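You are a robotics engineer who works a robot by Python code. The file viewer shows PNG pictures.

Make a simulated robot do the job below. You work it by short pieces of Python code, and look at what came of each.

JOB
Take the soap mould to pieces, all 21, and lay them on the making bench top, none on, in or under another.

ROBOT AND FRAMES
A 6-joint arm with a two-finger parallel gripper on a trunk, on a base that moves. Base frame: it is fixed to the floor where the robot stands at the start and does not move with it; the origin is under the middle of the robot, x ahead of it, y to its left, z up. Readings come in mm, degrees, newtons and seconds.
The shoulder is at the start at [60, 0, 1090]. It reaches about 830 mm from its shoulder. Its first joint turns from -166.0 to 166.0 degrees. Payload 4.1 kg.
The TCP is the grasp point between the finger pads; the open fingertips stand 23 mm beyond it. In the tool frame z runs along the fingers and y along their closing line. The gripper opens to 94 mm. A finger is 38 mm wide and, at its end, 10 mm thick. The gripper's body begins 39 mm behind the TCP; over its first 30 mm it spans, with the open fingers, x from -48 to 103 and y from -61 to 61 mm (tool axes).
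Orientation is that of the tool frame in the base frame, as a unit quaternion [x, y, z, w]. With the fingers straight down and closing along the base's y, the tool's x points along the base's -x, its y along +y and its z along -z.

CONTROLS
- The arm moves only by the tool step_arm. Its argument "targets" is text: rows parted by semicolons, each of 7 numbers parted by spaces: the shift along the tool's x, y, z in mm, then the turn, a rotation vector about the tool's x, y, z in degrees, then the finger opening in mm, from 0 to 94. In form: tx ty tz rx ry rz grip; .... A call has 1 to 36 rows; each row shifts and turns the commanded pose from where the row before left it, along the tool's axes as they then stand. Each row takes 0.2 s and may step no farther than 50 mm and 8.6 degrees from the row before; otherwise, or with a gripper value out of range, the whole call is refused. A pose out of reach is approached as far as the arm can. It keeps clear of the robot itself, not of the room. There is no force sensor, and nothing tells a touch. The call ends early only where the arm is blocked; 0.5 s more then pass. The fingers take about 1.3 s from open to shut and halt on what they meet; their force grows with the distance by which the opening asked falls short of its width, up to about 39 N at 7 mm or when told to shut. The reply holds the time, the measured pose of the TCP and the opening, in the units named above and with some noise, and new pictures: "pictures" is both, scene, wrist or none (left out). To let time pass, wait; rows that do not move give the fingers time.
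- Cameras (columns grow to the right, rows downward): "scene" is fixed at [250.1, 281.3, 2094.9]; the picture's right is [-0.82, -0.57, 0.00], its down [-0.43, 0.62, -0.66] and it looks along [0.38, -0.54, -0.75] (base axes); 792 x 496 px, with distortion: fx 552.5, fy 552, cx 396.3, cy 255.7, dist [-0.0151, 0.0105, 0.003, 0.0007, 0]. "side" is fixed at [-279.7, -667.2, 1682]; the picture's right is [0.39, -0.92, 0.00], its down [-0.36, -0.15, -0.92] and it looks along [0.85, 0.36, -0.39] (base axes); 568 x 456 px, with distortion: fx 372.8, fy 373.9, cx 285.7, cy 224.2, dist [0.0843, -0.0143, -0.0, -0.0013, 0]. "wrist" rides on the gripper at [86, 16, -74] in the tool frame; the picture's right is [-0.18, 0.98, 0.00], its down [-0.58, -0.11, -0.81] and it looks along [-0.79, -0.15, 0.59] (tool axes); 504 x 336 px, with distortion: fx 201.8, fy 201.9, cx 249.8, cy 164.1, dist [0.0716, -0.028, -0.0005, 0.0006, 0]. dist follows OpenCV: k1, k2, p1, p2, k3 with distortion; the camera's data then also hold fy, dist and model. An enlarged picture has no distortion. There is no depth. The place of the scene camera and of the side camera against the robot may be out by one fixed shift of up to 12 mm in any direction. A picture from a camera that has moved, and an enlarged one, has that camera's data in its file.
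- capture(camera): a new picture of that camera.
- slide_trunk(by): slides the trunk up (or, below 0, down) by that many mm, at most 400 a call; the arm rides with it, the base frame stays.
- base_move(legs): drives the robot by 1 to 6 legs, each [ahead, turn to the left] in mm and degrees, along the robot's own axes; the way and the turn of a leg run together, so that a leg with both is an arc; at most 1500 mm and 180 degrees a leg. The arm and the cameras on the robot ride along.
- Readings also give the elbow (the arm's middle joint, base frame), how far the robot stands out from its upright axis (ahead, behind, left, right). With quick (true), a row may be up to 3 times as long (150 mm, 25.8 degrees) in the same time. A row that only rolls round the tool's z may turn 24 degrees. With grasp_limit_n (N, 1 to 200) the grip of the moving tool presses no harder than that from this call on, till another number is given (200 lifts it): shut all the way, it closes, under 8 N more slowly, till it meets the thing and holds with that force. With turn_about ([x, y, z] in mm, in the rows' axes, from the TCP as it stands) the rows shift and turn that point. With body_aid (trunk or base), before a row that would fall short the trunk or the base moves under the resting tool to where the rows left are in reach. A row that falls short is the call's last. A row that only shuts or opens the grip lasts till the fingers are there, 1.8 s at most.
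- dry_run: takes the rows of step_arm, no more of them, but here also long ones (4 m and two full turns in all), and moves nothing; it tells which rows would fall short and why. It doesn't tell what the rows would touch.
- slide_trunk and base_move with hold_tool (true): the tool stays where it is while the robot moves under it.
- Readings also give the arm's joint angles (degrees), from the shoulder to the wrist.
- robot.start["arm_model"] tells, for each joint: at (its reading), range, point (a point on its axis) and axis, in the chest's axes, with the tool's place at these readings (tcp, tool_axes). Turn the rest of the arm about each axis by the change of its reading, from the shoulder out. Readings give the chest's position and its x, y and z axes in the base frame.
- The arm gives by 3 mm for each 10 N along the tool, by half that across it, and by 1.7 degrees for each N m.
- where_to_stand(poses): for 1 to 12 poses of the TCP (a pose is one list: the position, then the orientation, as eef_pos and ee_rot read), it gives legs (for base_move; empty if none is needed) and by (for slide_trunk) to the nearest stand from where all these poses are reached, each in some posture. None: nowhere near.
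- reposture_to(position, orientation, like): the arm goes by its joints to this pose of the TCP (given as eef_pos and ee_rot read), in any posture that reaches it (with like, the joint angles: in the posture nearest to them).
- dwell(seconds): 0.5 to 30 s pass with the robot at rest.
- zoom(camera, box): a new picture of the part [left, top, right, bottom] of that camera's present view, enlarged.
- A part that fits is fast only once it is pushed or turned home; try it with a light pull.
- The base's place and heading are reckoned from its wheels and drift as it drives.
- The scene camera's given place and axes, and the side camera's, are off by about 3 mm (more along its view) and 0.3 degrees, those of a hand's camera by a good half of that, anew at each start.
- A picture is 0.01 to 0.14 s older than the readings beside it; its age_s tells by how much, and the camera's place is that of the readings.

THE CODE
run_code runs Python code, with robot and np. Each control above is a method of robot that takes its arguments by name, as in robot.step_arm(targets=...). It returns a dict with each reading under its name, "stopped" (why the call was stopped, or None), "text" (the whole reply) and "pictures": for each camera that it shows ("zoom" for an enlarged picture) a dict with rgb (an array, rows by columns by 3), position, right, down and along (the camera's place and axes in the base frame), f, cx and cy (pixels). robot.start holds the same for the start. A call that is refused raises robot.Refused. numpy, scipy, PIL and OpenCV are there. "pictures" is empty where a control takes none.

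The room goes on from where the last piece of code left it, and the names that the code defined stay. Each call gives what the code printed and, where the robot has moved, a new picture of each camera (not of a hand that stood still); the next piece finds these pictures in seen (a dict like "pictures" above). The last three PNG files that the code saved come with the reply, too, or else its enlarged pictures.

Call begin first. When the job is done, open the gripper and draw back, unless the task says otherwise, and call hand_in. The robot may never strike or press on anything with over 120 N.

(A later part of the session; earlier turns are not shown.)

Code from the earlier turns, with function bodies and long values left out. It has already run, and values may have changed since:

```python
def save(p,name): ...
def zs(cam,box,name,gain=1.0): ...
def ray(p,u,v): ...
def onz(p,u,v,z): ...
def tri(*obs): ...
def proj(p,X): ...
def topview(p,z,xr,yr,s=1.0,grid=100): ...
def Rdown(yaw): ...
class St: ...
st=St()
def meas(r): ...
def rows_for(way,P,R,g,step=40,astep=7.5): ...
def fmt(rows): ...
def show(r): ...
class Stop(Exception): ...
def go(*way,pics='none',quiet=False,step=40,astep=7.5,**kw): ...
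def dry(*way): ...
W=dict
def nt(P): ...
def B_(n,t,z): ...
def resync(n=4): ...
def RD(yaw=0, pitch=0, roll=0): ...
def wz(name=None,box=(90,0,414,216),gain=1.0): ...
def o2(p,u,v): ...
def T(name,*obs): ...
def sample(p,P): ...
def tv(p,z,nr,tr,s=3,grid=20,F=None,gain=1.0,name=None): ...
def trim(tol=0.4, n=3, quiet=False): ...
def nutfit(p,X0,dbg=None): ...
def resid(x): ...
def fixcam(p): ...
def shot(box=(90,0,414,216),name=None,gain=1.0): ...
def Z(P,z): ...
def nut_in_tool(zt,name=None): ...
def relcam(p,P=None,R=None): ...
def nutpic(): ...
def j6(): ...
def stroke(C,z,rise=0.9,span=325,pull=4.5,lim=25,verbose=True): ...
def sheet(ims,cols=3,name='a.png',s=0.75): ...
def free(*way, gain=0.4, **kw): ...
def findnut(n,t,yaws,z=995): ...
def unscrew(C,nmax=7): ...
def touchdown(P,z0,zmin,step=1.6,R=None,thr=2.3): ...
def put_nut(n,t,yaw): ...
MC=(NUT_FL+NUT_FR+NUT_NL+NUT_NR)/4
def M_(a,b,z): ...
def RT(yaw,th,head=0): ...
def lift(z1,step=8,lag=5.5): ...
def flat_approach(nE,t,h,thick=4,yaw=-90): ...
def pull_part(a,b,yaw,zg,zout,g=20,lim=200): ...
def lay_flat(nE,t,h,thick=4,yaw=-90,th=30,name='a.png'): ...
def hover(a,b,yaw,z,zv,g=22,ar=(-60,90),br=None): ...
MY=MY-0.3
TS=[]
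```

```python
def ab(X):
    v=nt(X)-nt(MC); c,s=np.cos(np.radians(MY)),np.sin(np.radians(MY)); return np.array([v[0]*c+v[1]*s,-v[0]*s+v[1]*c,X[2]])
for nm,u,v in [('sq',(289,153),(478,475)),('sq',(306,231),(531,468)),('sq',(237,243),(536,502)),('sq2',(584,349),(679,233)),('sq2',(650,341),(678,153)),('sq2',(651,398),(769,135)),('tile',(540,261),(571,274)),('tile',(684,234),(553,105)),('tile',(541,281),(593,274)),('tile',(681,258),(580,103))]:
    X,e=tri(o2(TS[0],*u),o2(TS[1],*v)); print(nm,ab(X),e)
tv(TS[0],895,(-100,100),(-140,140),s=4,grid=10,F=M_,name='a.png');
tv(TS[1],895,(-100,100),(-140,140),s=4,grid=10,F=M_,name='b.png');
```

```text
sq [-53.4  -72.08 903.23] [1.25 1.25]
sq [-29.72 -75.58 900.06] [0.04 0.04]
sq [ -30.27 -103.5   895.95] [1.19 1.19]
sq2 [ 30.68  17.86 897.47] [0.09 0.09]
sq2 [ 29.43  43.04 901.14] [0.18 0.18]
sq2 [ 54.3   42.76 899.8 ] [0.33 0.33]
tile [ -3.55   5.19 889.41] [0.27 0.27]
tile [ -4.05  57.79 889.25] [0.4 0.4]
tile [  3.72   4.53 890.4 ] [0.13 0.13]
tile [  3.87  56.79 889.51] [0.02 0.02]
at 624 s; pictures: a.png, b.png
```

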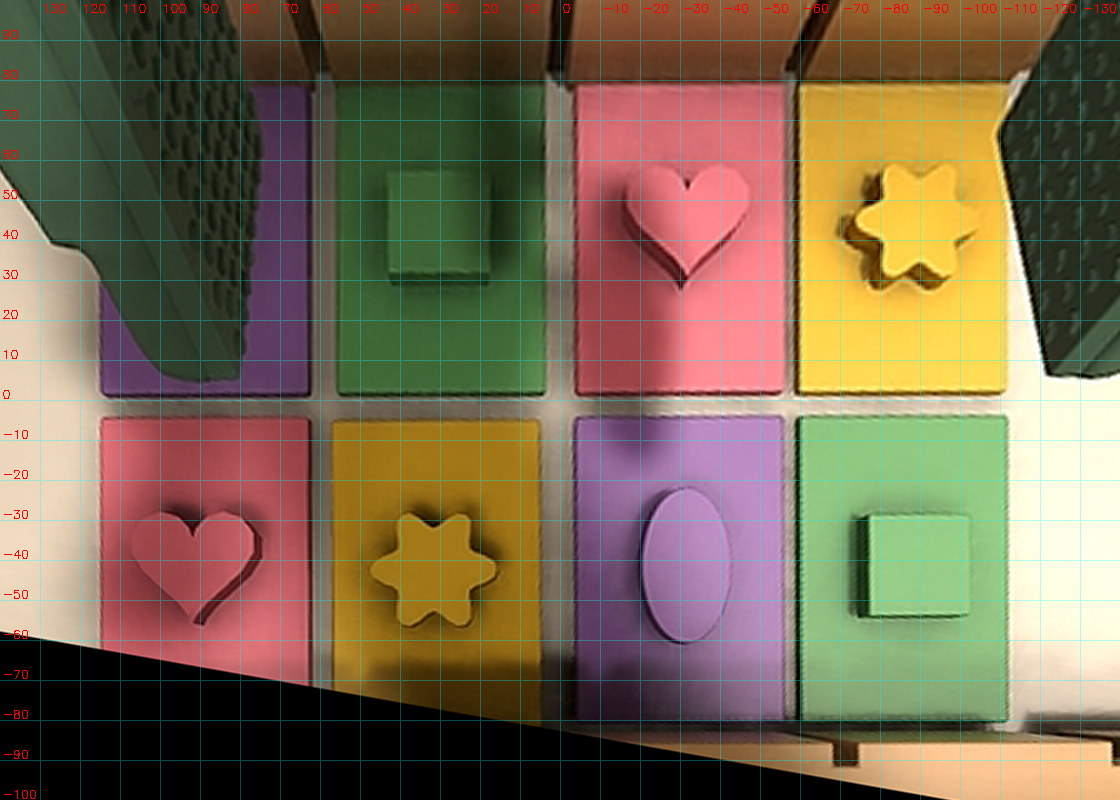

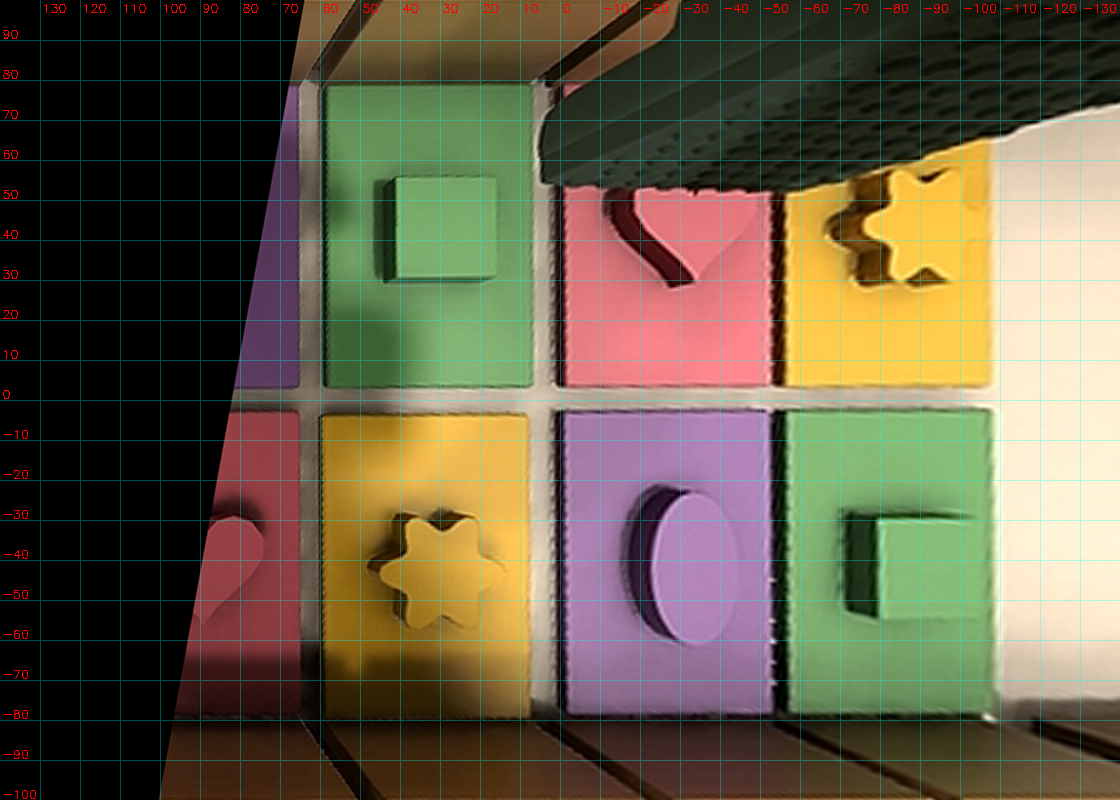

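```python
def take_tile(a,b,yaw=0,g=42):
    R=RD(MY+yaw)
    free(W(P=M_(a,b,990),R=R,g=g),quiet=True,astep=8)
    free(W(P=M_(a,b,945),R=R),step=15,quiet=True)
    free(W(P=M_(a,b,928),R=R),step=8)
    i0=wz(box=(150,20,350,153))['rgb']
    go(W(P=M_(a,b,914.5),R=R),step=5)
    r=go(W(g=0),grasp_limit_n=20)
    i1=wz(box=(150,20,350,153))['rgb']
    ok=r['width']>15 and lift(918,step=4) and lift(930,step=12)
    i2=wz(box=(150,20,350,153))['rgb']
    return ok,[i0,i1,i2]
ok,ims=take_tile(-42,-86.5); sheet(ims,2,'a.png',1)
```

```text
t 628.5 P [ 384.6 -200.2  928.3] err [-2.3   0.63  0.3 ] rot err [ 0.23 -0.04 -0.16] w 42.0 j [-23.9, 6.2, 0.0, 122.7, 0.3, 51.2, 25.7] stop None
t 629.6 P [ 386.6 -201.7  915.8] err [-0.3  -0.87  1.3 ] rot err [-0.18  0.27  0.09] w 42.0 j [-23.9, 7.9, 0.0, 123.2, -0.2, 49.0, 25.7] stop None
t 630.9 P [ 386.5 -201.4  915.7] err [-0.4  -0.57  1.2 ] rot err [-0.18  0.27  0.09] w 24.1 j [-23.9, 7.9, 0.0, 123.3, -0.2, 49.0, 25.7] stop None
  z 918 err [-0.5  -0.37  1.9 ] w 24.1
  z 930 err [-1.9  -0.67  2.7 ] w 24.1
at 632 s; pictures: scene, wrist, side, a.png
```

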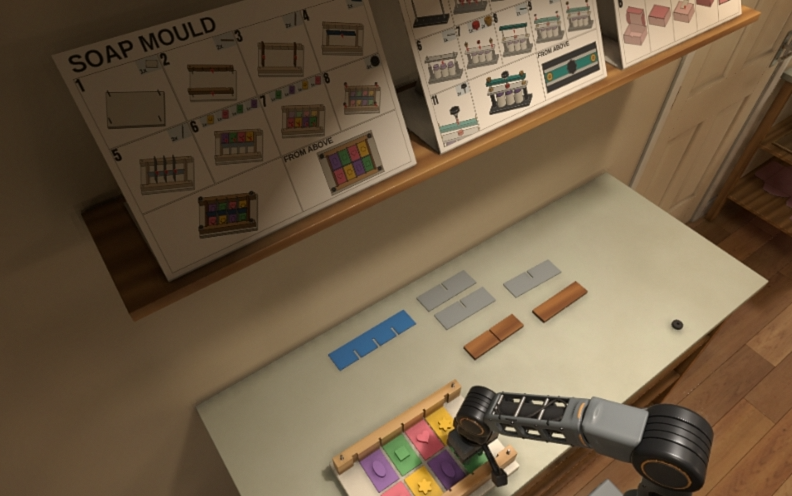

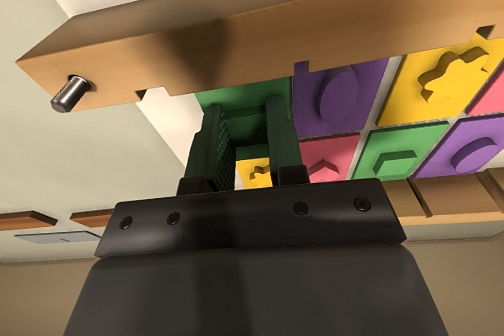

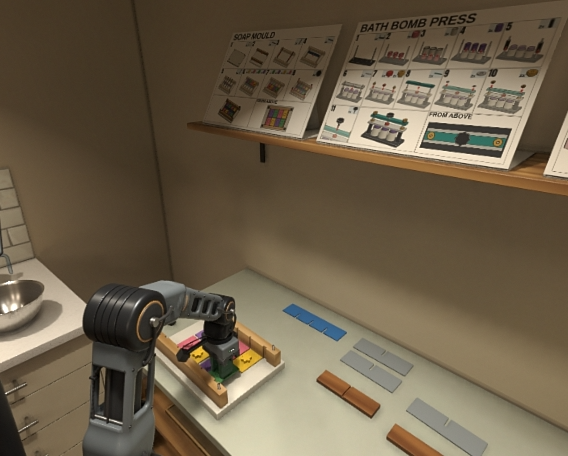

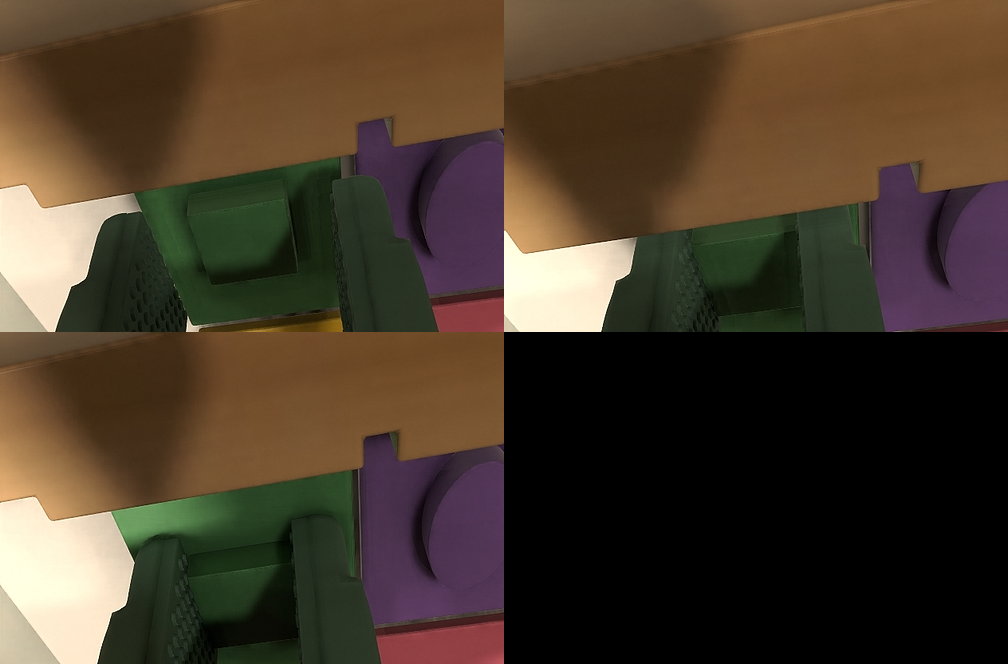

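```python
def put_tile(n,t,yaw=0):
    s=-np.sign(ab(st.P)[0]); v=M_(6*s,0,0)-M_(0,0,0)
    go(W(P=st.P+v+[0,0,10]),step=6,quiet=True)
    free(W(P=Z(st.P,1010)),step=20,quiet=True)
    r=free(W(P=B_(n,t,1010),R=RD(yaw)),quiet=True,step=35)
    free(W(P=B_(n,t,915),R=RD(yaw)),step=25,quiet=True)
    r=free(W(P=B_(n,t,899),R=RD(yaw)),step=8)
    zc=touchdown(B_(n,t,0),892,885,R=RD(yaw))
    i0=wz(box=(150,20,350,153))['rgb']
    go(W(P=Z(st.P,zc-1)),W(g=46),quiet=True)
    free(W(P=Z(st.P,990)),step=20,quiet=True)
    return [i0,wz()['rgb']]
ims=put_tile(500,-500)
ok,i=take_tile(-42,-29.5); ims+=i[1:]
if ok: ims+=put_tile(500,-415)
sheet(ims,2,'a.png',1)
```

```text
t 640.1 P [ 301.8 -637.5  898.2] err [-0.39  1.78 -0.8 ] rot err [ 0.25  0.07 -0.11] w 24.1 j [37.0, 30.9, 0.0, 92.7, 0.0, 56.7, -36.9] stop None
  down at aim 887.2, read 889.7
t 650.3 P [ 409.5 -147.8  928.5] err [ 1.79 -0.04  0.5 ] rot err [-0.36 -0.05  0.09] w 42.2 j [-31.6, 11.3, 0.0, 116.2, -0.3, 52.6, 33.4] stop None
t 651.4 P [ 408.8 -148.7  913.8] err [ 1.09 -0.94 -0.7 ] rot err [0.18 0.32 0.2 ] w 42.2 j [-31.3, 12.6, 0.0, 117.3, 0.3, 50.4, 32.8] stop None
t 653.0 P [ 407.8 -149.1  914.2] err [ 0.09 -1.34 -0.3 ] rot err [0.25 0.07 0.09] w 20.9 j [-31.4, 12.3, 0.0, 117.6, 0.3, 50.0, 32.8] stop None
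  z 918 err [ 0.09 -0.74  0.1 ] w 20.9
  z 930 err [-1.51 -1.14  0.  ] w 20.9
t 662.2 P [ 331.8 -558.9  899.5] err [0.96 0.36 0.5 ] rot err [ 0.07 -0.25  0.  ] w 20.9 j [28.4, 23.5, 0.0, 104.3, 0.2, 52.0, -28.5] stop None
  down at aim 885.0, read 887.4
at 668 s; pictures: scene, wrist, side, a.png
```

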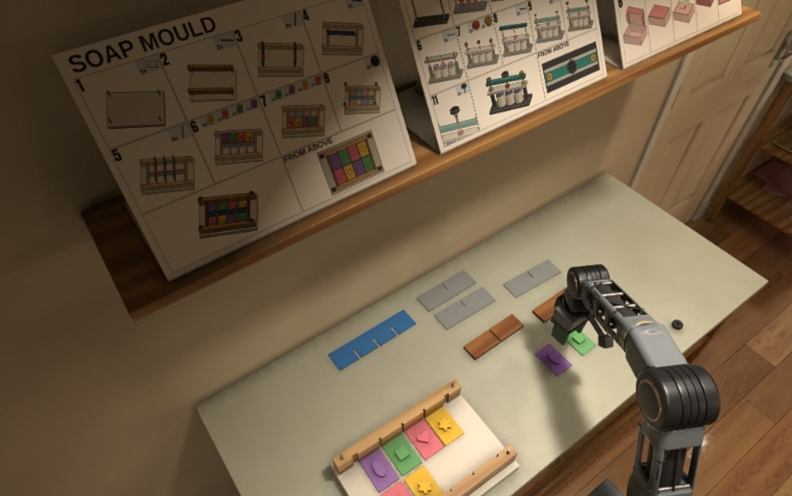

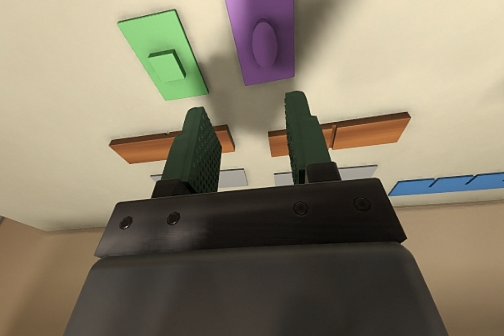

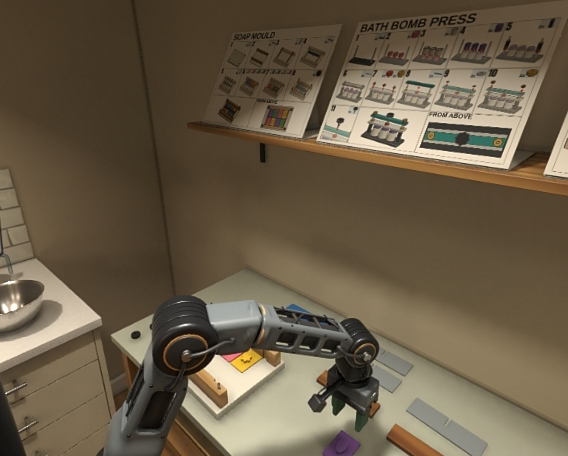

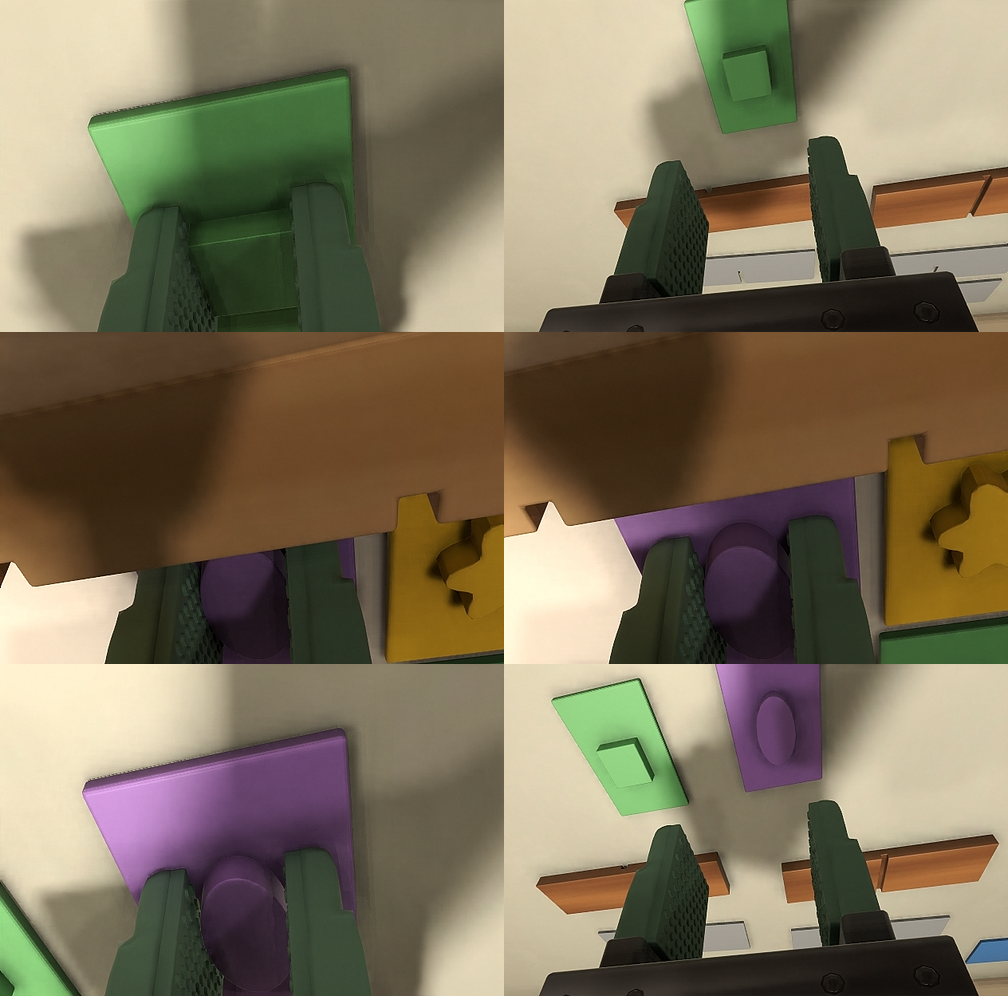

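```python
ims=[]
ok,i=take_tile(42,-86.5,30,g=43); ims+=[i[0],i[2]]
if ok:
    ims+=put_tile(500,-330,30)[1:]
    ok,i=take_tile(45,-29.5,0,g=46); ims+=[i[0],i[2]]
    if ok: ims+=put_tile(503,-245)[1:]
sheet(ims,3,'a.png',.85)
```

```text
t 672.7 P [ 464.9 -232.7  927.3] err [-0.21 -1.22 -0.7 ] rot err [ 0.11  0.12 -0.11] w 43.1 j [-18.9, 19.1, 0.0, 105.5, 0.2, 55.5, -9.3] stop None
t 673.5 P [ 466.6 -231.1  914. ] err [ 1.49  0.38 -0.5 ] rot err [ 0.11  0.12 -0.11] w 43.1 j [-19.2, 20.3, 0.0, 106.1, 0.2, 53.7, -9.1] stop None
t 675.1 P [ 465.5 -230.9  914.2] err [ 0.39  0.58 -0.3 ] rot err [-0.01  0.11 -0.11] w 26.9 j [-19.3, 20.1, 0.0, 106.4, 0.0, 53.5, -8.9] stop None
  z 918 err [-0.61  1.28  1.1 ] w 26.9
  z 930 err [ 0.29  2.38 -0.1 ] w 26.9
t 683.1 P [ 359.5 -478.3  899.7] err [0.01 0.93 0.7 ] rot err [ 0.02 -0.23 -0.2 ] w 26.9 j [17.9, 18.4, 0.0, 112.0, 0.2, 49.6, -47.8] stop None
  down at aim 885.6, read 889.2
t 692.3 P [ 488.6 -179.   926.7] err [-0.11  0.51 -1.3 ] rot err [ 0.11 -0.02 -0.16] w 45.6 j [-25.6, 23.1, 0.0, 99.5, 0.2, 57.3, 27.3] stop None
t 693.3 P [ 487.8 -177.1  914.7] err [-0.91  2.41  0.2 ] rot err [ 0.11 -0.02 -0.16] w 45.6 j [-25.8, 24.1, 0.0, 100.5, 0.2, 55.4, 27.4] stop None
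t 694.8 P [ 487.9 -176.7  914.4] err [-0.81  2.81 -0.1 ] rot err [ 0.11 -0.02 -0.16] w 28.6 j [-25.9, 24.1, 0.0, 100.4, 0.2, 55.3, 27.5] stop None
  z 918 err [-0.41  1.71  1.  ] w 28.6
  z 930 err [0.19 0.61 0.6 ] w 28.6
t 702.6 P [ 393.1 -400.2  900.3] err [2.13 0.02 1.3 ] rot err [-0.11  0.02 -0.11] w 28.6 j [5.9, 16.3, 0.0, 115.1, -0.1, 48.6, -5.6] stop None
  down at aim 885.0, read 887.3
at 709 s; pictures: scene, wrist, side, a.png
```

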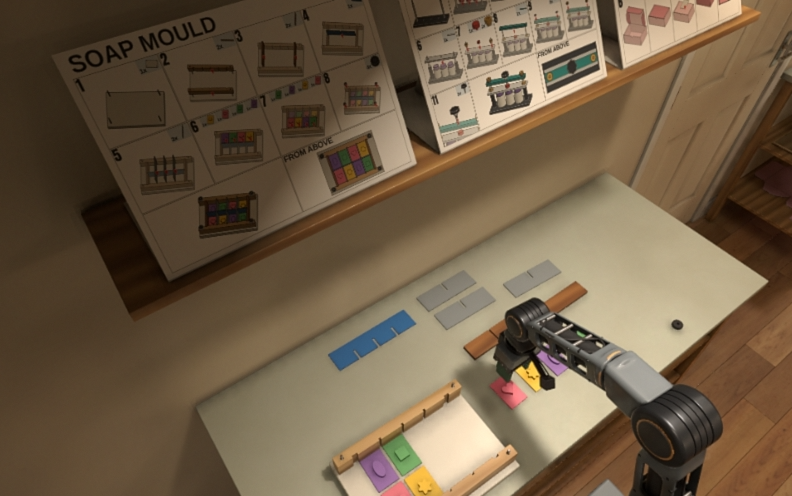

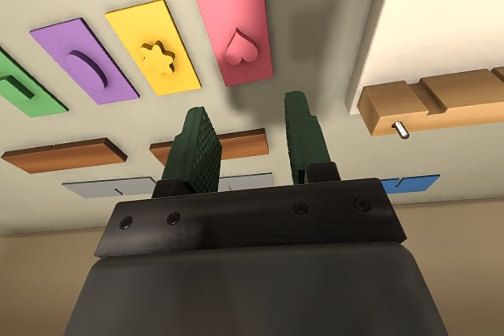

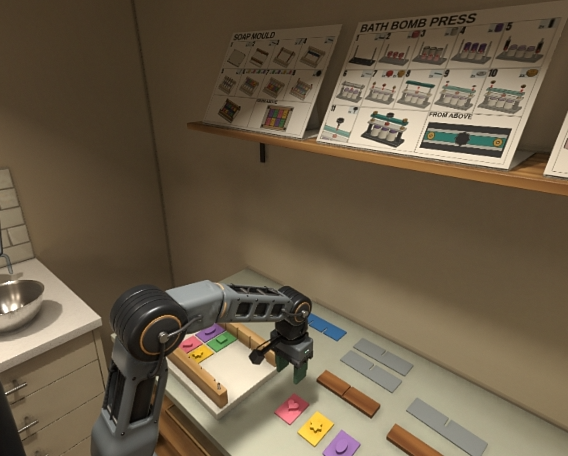

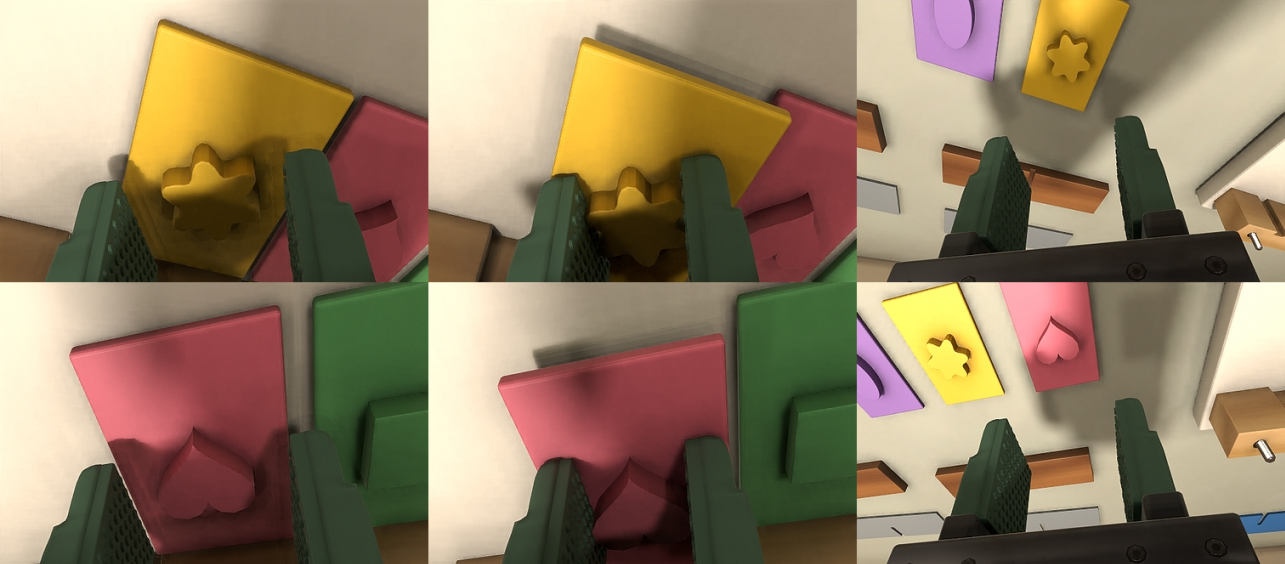

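```python
ims=[]
ok,i=take_tile(-42.5,31,30,g=43); ims+=[i[0],i[2]]
if ok:
    ims+=put_tile(392,-500,30)[1:]
    ok,i=take_tile(42,30.5,0,g=42); ims+=[i[0],i[2]]
    if ok: ims+=put_tile(392,-415)[1:]
sheet(ims,3,'a.png',.85)
```

```text
t 712.9 P [429.7 -90.9 927.2] err [ 0.38  0.35 -0.8 ] rot err [ 0.23  0.02 -0.11] w 43.1 j [-38.5, 16.9, 0.0, 108.6, 0.2, 54.6, 10.2] stop None
t 713.9 P [429.8 -90.7 914.1] err [ 0.48  0.55 -0.4 ] rot err [ 0.22  0.13 -0.11] w 43.1 j [-38.5, 18.1, 0.0, 109.4, 0.2, 52.5, 10.2] stop None
t 715.3 P [429.3 -90.2 915.1] err [-0.02  1.05  0.6 ] rot err [-0.21 -0.25 -0.11] w 26.8 j [-38.8, 18.0, 0.0, 109.4, -0.4, 52.6, 10.9] stop None
  z 918 err [0.48 1.25 0.8 ] w 26.8
  z 930 err [0.38 1.85 1.9 ] w 26.8
t 724.8 P [ 201.6 -602.4  898.3] err [ 1.09  0.48 -0.7 ] rot err [-0.33 -0.15 -0.32] w 26.8 j [46.0, 18.2, 0.0, 112.5, -0.1, 49.1, -75.6] stop None
  down at aim 885.6, read 888.3
t 736.1 P [ 510.  -123.6  928.9] err [ 2.19 -1.05  0.9 ] rot err [ 0.23 -0.04  0.09] w 41.9 j [-31.9, 28.0, 0.0, 91.6, 0.3, 60.3, 33.4] stop None
t 737.1 P [ 508.2 -122.3  915.4] err [0.39 0.25 0.9 ] rot err [-0.18 -0.32  0.09] w 41.9 j [-32.1, 28.8, 0.0, 93.0, -0.2, 58.0, 33.9] stop None
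t 738.6 P [ 508.2 -122.   915.5] err [0.39 0.55 1.  ] rot err [-0.18 -0.32 -0.03] w 24.1 j [-32.2, 28.8, 0.0, 93.0, -0.3, 58.1, 34.0] stop None
  z 918 err [-0.71  0.05  0.  ] w 24.1
  z 930 err [-0.61 -0.45  0.3 ] w 24.1
t 747.4 P [ 231.1 -522.8  897. ] err [ 1.94  0.05 -2.  ] rot err [ 0.04  0.23 -0.11] w 24.1 j [36.5, 9.9, 0.0, 124.4, -0.3, 45.8, -36.1] stop None
  down at aim 885.6, read 888.4
at 752 s; pictures: scene, wrist, side, a.png
```

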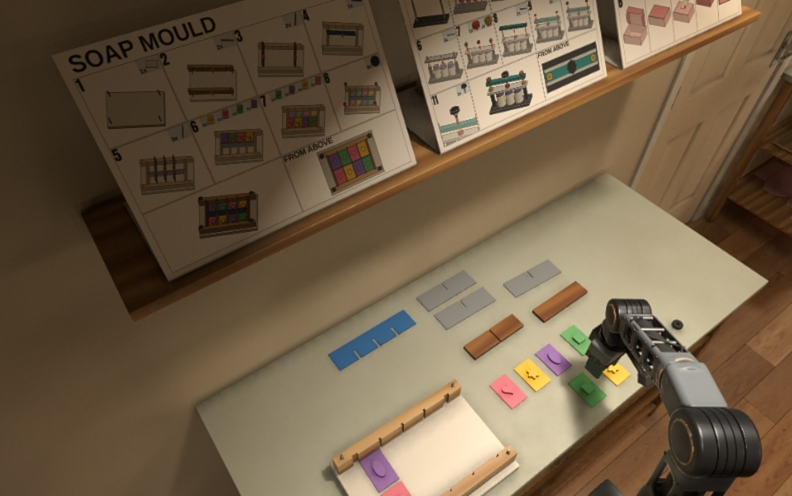

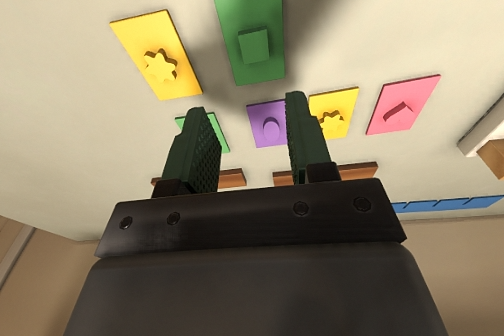

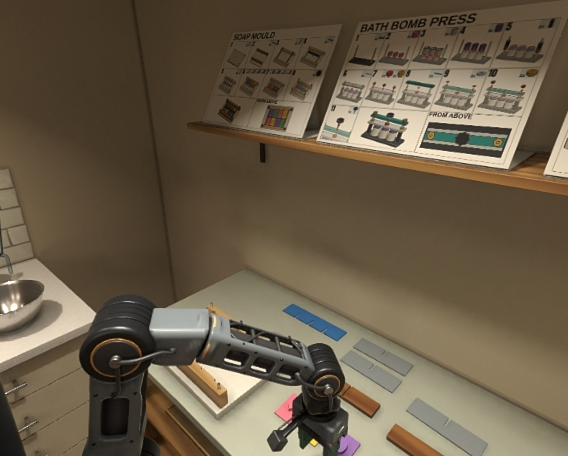

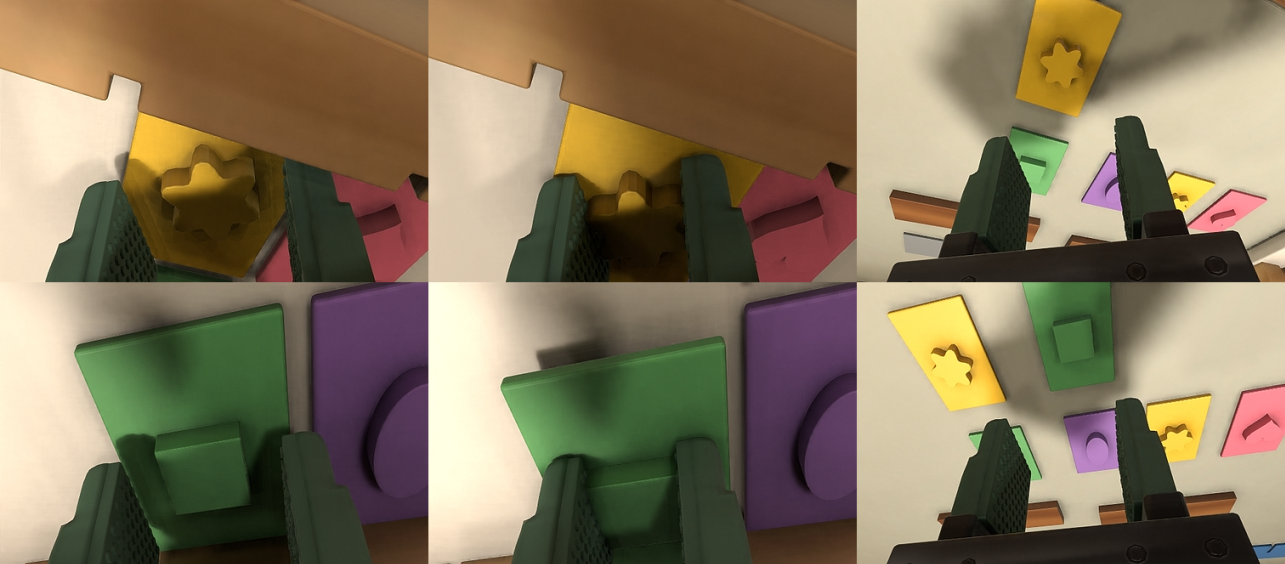

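```python
ims=[]
ok,i=take_tile(-39,90,0,g=46); ims+=[i[0],i[2]]
if ok:
    ims+=put_tile(395,-330)[1:]
    ok,i=take_tile(42,90,0,g=42); ims+=[i[0],i[2]]
    if ok: ims+=put_tile(392,-245)[1:]
sheet(ims,3,'a.png',.85)
```

```text
t 757.5 P [453.7 -38.8 929.1] err [-0.41 -1.21  1.1 ] rot err [ 0.11 -0.02 -0.03] w 46.2 j [-43.7, 23.4, 0.0, 98.8, 0.2, 57.7, 45.3] stop None
t 758.4 P [451.9 -37.3 914.7] err [-2.21  0.29  0.2 ] rot err [ 0.09 -0.13  0.09] w 46.2 j [-43.8, 24.6, 0.0, 99.6, 0.2, 55.6, 45.4] stop None
t 759.8 P [451.6 -37.5 914.2] err [-2.51  0.09 -0.3 ] rot err [-0.31 -0.41  0.09] w 28.5 j [-44.1, 24.7, 0.0, 99.6, -0.4, 55.5, 45.9] stop None
  z 918 err [0.29 0.79 2.8 ] w 28.7
  z 930 err [1.69 0.39 0.9 ] w 28.7
t 768.4 P [ 261.2 -445.8  899.4] err [ 0.56 -1.96  0.4 ] rot err [ 0.07 -0.25  0.12] w 28.7 j [24.0, 3.3, 0.0, 132.4, 0.2, 44.2, -24.1] stop None
  down at aim 887.2, read 889.7
t 778.2 P [529.3 -66.7 926.7] err [-0.22  0.45 -1.3 ] rot err [ 0.4   0.27 -0.03] w 41.6 j [-37.4, 34.0, 0.0, 82.3, 0.4, 63.8, 38.9] stop None
t 779.1 P [529.6 -66.9 914.2] err [ 0.08  0.25 -0.3 ] rot err [-0.25 -0.07  0.2 ] w 41.6 j [-37.6, 35.0, 0.0, 83.1, -0.1, 61.9, 39.3] stop None
t 780.6 P [529.6 -66.6 914.4] err [ 0.08  0.55 -0.1 ] rot err [-0.25 -0.07  0.2 ] w 21.0 j [-37.6, 35.0, 0.0, 83.0, -0.1, 61.9, 39.3] stop None
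  z 918 err [ 0.58  1.55 -0.4 ] w 21.0
  z 930 err [ 1.18  3.85 -0.2 ] w 21.0
t 789.1 P [ 285.7 -363.   899.7] err [-0.77 -0.2   0.7 ] rot err [0.02 0.11 0.  ] w 21.0 j [8.6, -1.3, 0.0, 137.7, 0.1, 43.7, -8.6] stop None
  down at aim 888.8, read 891.1
at 793 s; pictures: scene, wrist, side, a.png
```

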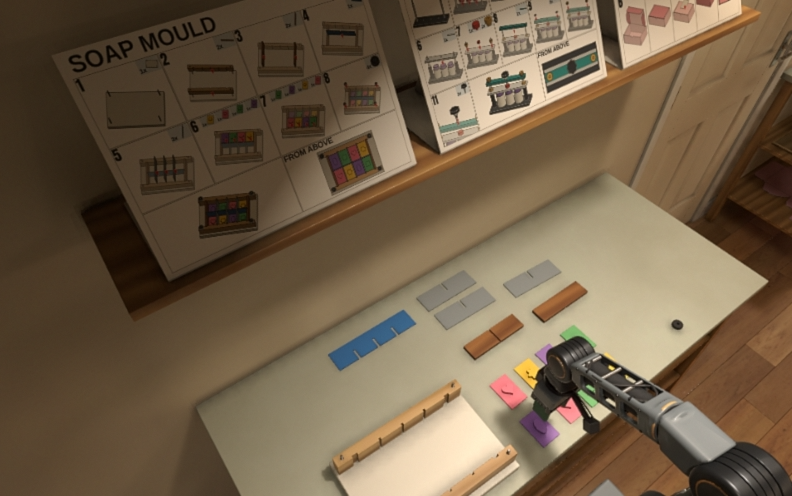

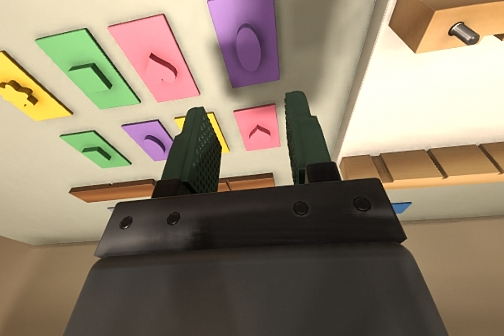

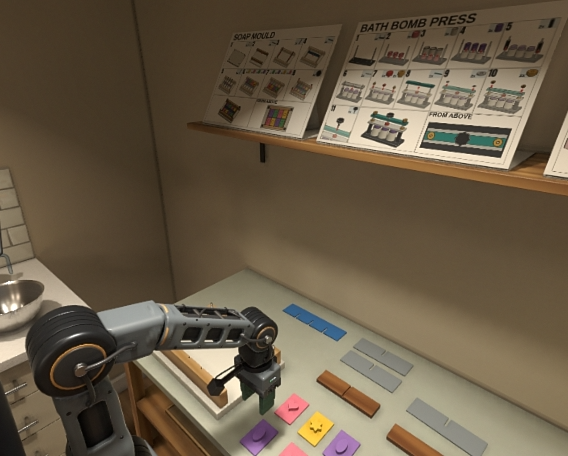

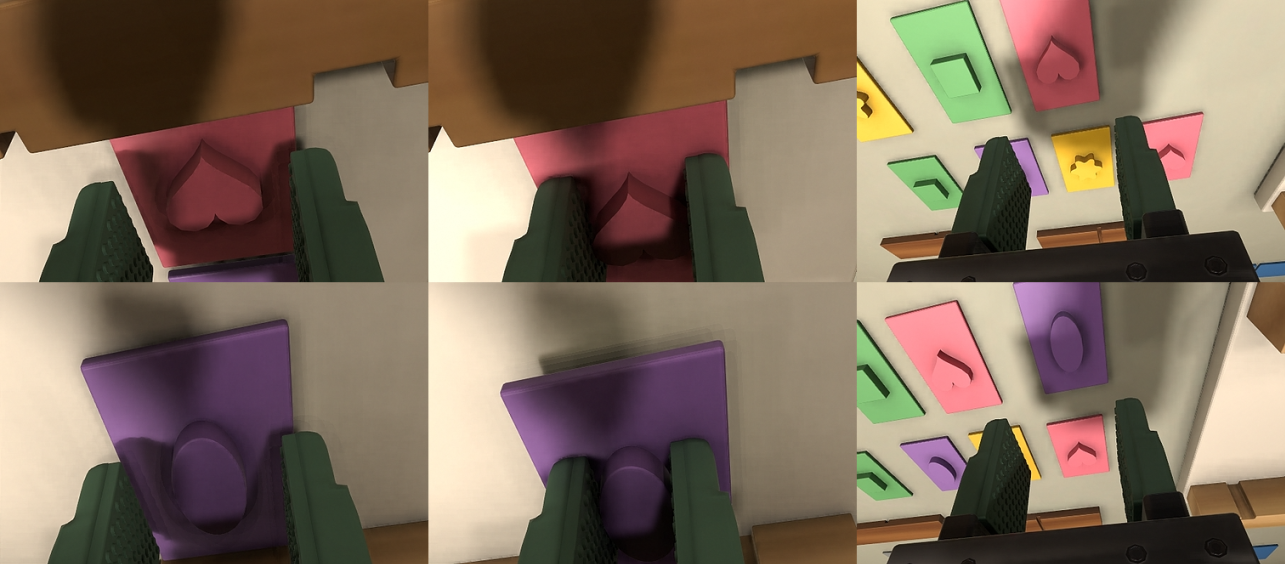

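```python
free(W(P=B_(480,-100,1050),R=RD(-45)),quiet=True)
r=robot.slide_trunk(by=105,hold_tool=True); st.last=r; st.P,st.R=meas(r); print(r['chest position'],r['stopped'])
free(W(P=M_(94,0,1040),R=RD(MY-90),g=44),gain=.7)
hover(94,0,-90,968,931,g=44,ar=(40,140),br=(-170,60));
```

```text
[-24.4, -206.9, 1083.7] None
t 799.0 P [ 545.2 -168.9 1045.1] err [0.11 1.02 5.1 ] rot err [ 0.32 -0.06 -0.2 ] w 44.0 j [-25.9, 31.9, 0.0, 83.0, 0.4, 65.1, 117.7] stop None
t 801.7 P [ 545.2 -171.   967.4] err [ 0.11 -1.08 -0.6 ] rot err [-0.03 -0.16 -0.1 ] w 44.0 j [-26.0, 37.8, 0.0, 87.6, -0.1, 54.4, 117.8] stop None
at 802 s; pictures: scene, wrist, side, b.png, c.png
```

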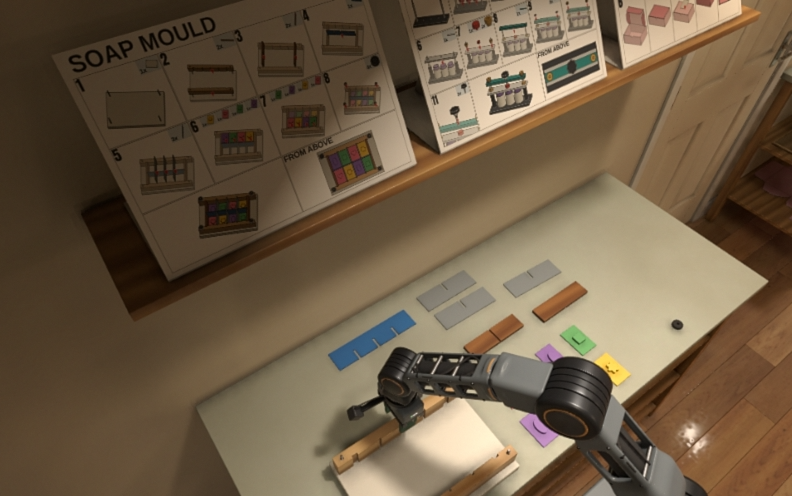

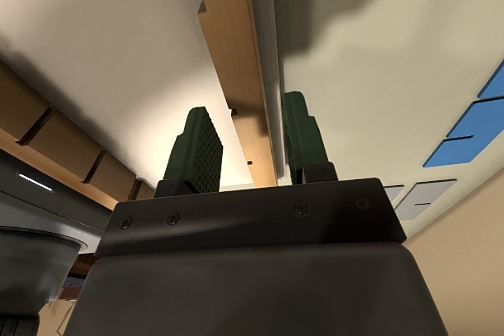

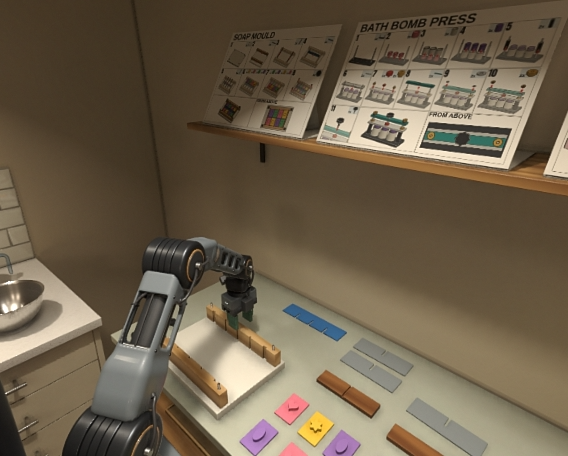

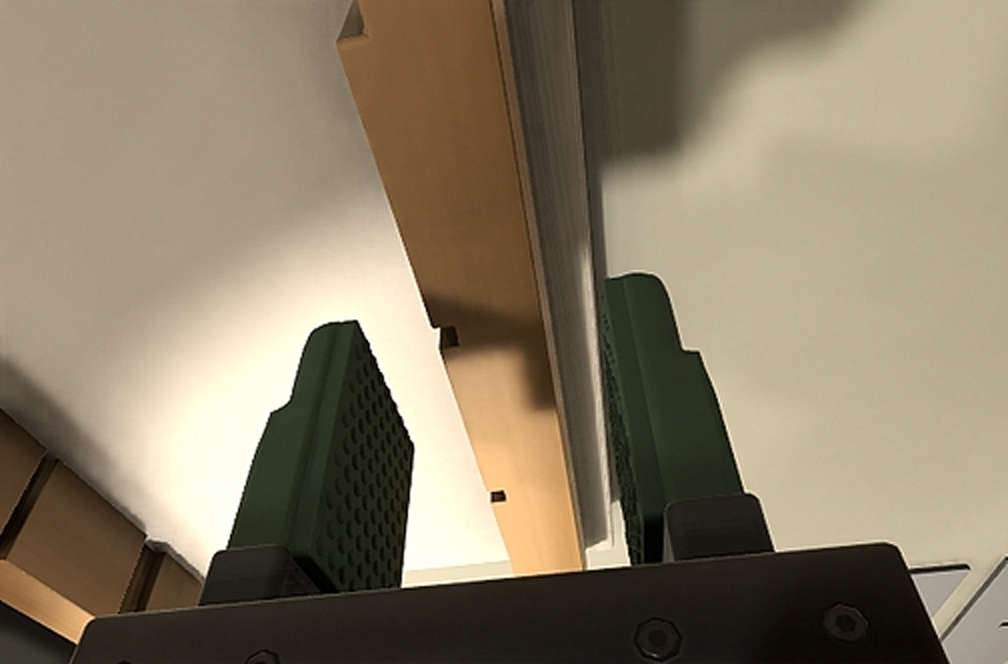

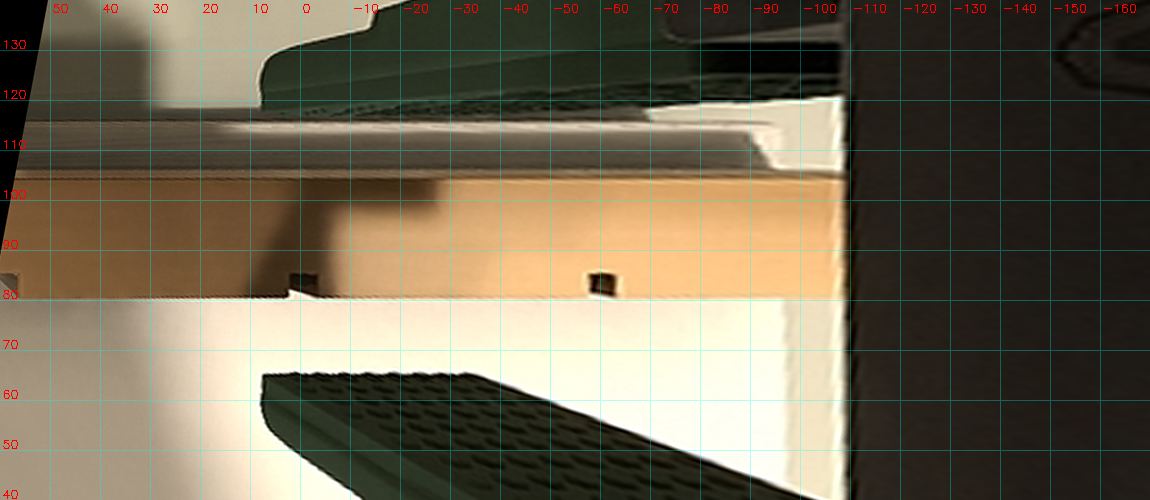

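```python
ok=pull_part(93,-0.4,-90,928,950,g=42)
print(ok); show(st.last); zs('side',[140,280,300,420],'a.png',1.2);
```

```text
t 803.5 P [ 544.5 -169.2  942. ] err [ 0.49  0.73 -1.  ] rot err [ 0.32 -0.06 -0.04] w 41.9 j [-25.9, 40.0, 0.0, 88.3, 0.5, 51.6, 117.5] stop None
t 804.4 P [ 544.5 -169.1  929.4] err [0.49 0.83 1.4 ] rot err [ 0.32 -0.06 -0.04] w 41.9 j [-25.9, 41.4, 0.0, 88.5, 0.5, 50.1, 117.5] stop None
t 805.4 P [ 544.4 -169.   928.9] err [0.39 0.93 0.9 ] rot err [ 0.12  0.22 -0.1 ] w 23.8 j [-26.0, 41.6, 0.0, 88.3, 0.2, 50.3, 117.7] stop None
  z 932 err [ 0.09  1.03 -1.6 ] w 23.8
  z 936 err [-0.41  1.03 -1.3 ] w 23.8
  z 950 err [ 0.39  1.33 -1.  ] w 23.8
True
t 807.5 P [ 544.4 -168.6  949. ] err [ 0.39  1.33 -1.  ] rot err [ 0.09  0.48 -0.04] w 23.8 j [-26.1, 39.8, 0.0, 87.5, 0.2, 53.2, 117.8] stop None
at 808 s; pictures: scene, wrist, side, a.png
```

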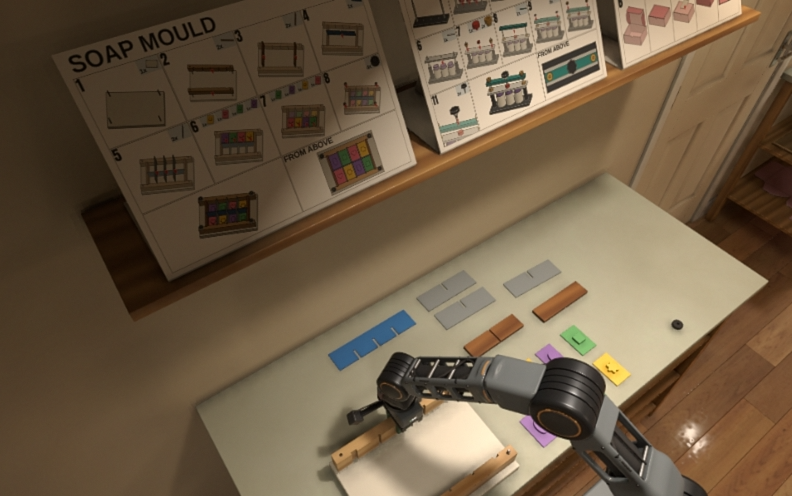

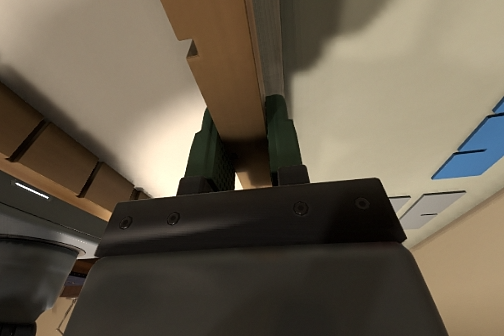

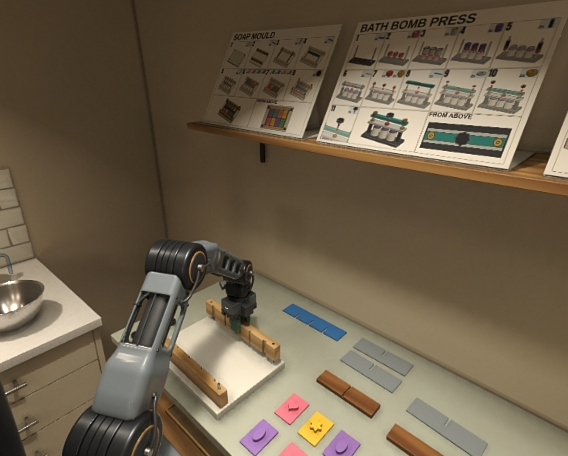

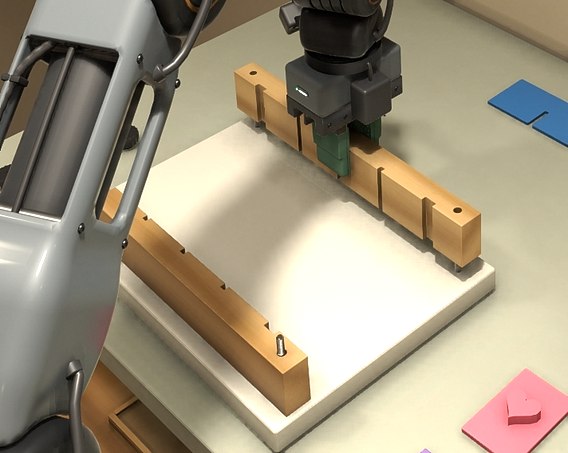

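```python
def put_wall(n,t):
    R=RD(MY-90+1)
    free(W(P=B_(n,t,1015),R=R),step=25)
    free(W(P=B_(n,t,925),R=R),step=15)
    free(W(P=B_(n,t,912),R=R),step=6)
    zc=touchdown(B_(n,t,0),906,898,R=R,thr=2.6)
    wz('b.png')
    go(W(P=Z(st.P,zc-1)),W(g=40,n=4,gramp=True))
    free(W(P=Z(st.P,1000)),step=12)
if lift(1015,step=13): put_wall(708,-50)
```

```text
z 963 err [ 0.49  1.63 -1.4 ] w 23.8
  z 976 err [0.19 0.43 0.7 ] w 23.8
  z 989 err [-0.11  0.13 -1.5 ] w 23.8
  z 1002 err [ 2.19  0.53 -0.6 ] w 23.8
  z 1015 err [ 0.19 -0.47 -0.8 ] w 23.8
t 813.6 P [ 650.8 -287.4 1015.4] err [ 1.09 -1.66  0.4 ] rot err [-0.19 -0.13  0.04] w 23.8 j [-14.2, 57.8, 0.0, 42.9, 0.0, 79.2, 105.0] stop None
t 815.4 P [ 650.  -285.6  922.9] err [ 0.29  0.14 -2.1 ] rot err [-0.09 -0.07  0.04] w 23.8 j [-14.4, 62.9, 0.0, 49.2, 0.0, 67.9, 105.2] stop None
t 816.2 P [ 651.3 -283.6  912.2] err [1.59 2.14 0.2 ] rot err [-0.09 -0.07  0.04] w 23.8 j [-14.4, 64.0, 0.0, 49.1, 0.0, 66.8, 105.2] stop None
  down at aim 899.6, read 902.8
t 820.5 P [ 650.5 -285.3  900.9] err [ 0.79  0.44 -0.9 ] rot err [ 0.07 -0.09  0.04] w 40.0 j [-14.2, 64.9, 0.0, 49.3, 0.1, 65.8, 105.1] stop None
t 822.7 P [ 650.4 -284.7 1000.8] err [0.69 1.04 0.8 ] rot err [ 0.07 -0.09  0.04] w 40.0 j [-14.2, 58.0, 0.0, 45.1, 0.1, 76.8, 105.1] stop None
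at 823 s; pictures: scene, wrist, side, b.png
```

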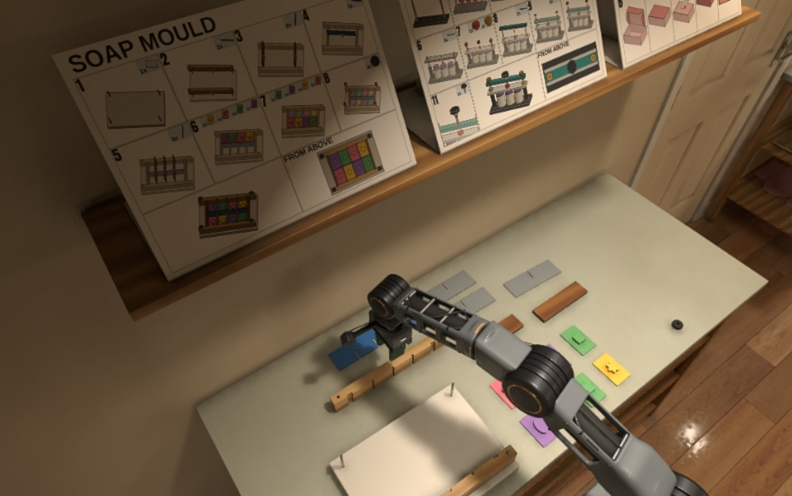

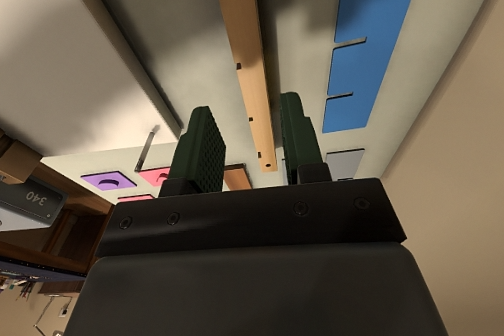

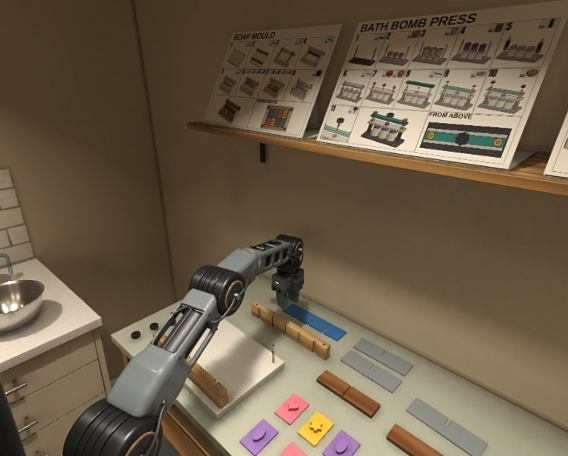

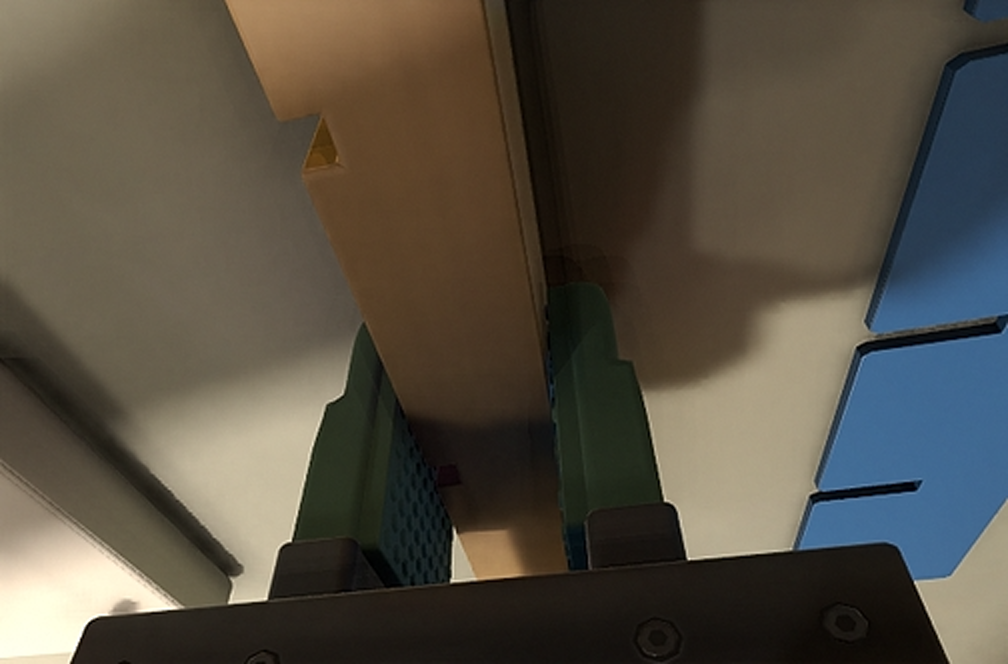

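```python
hover(-94,0,-90,968,931,g=44,ar=(-140,-40),br=(-170,60));
```

```text
t 826.9 P [ 370.1 -100.   969.3] err [0.04 1.32 1.3 ] rot err [ 0.16 -0.03 -0.2 ] w 44.1 j [-40.2, 14.7, 0.0, 124.6, 0.3, 40.5, 131.9] stop None
at 827 s; pictures: scene, wrist, side, b.png, c.png
```

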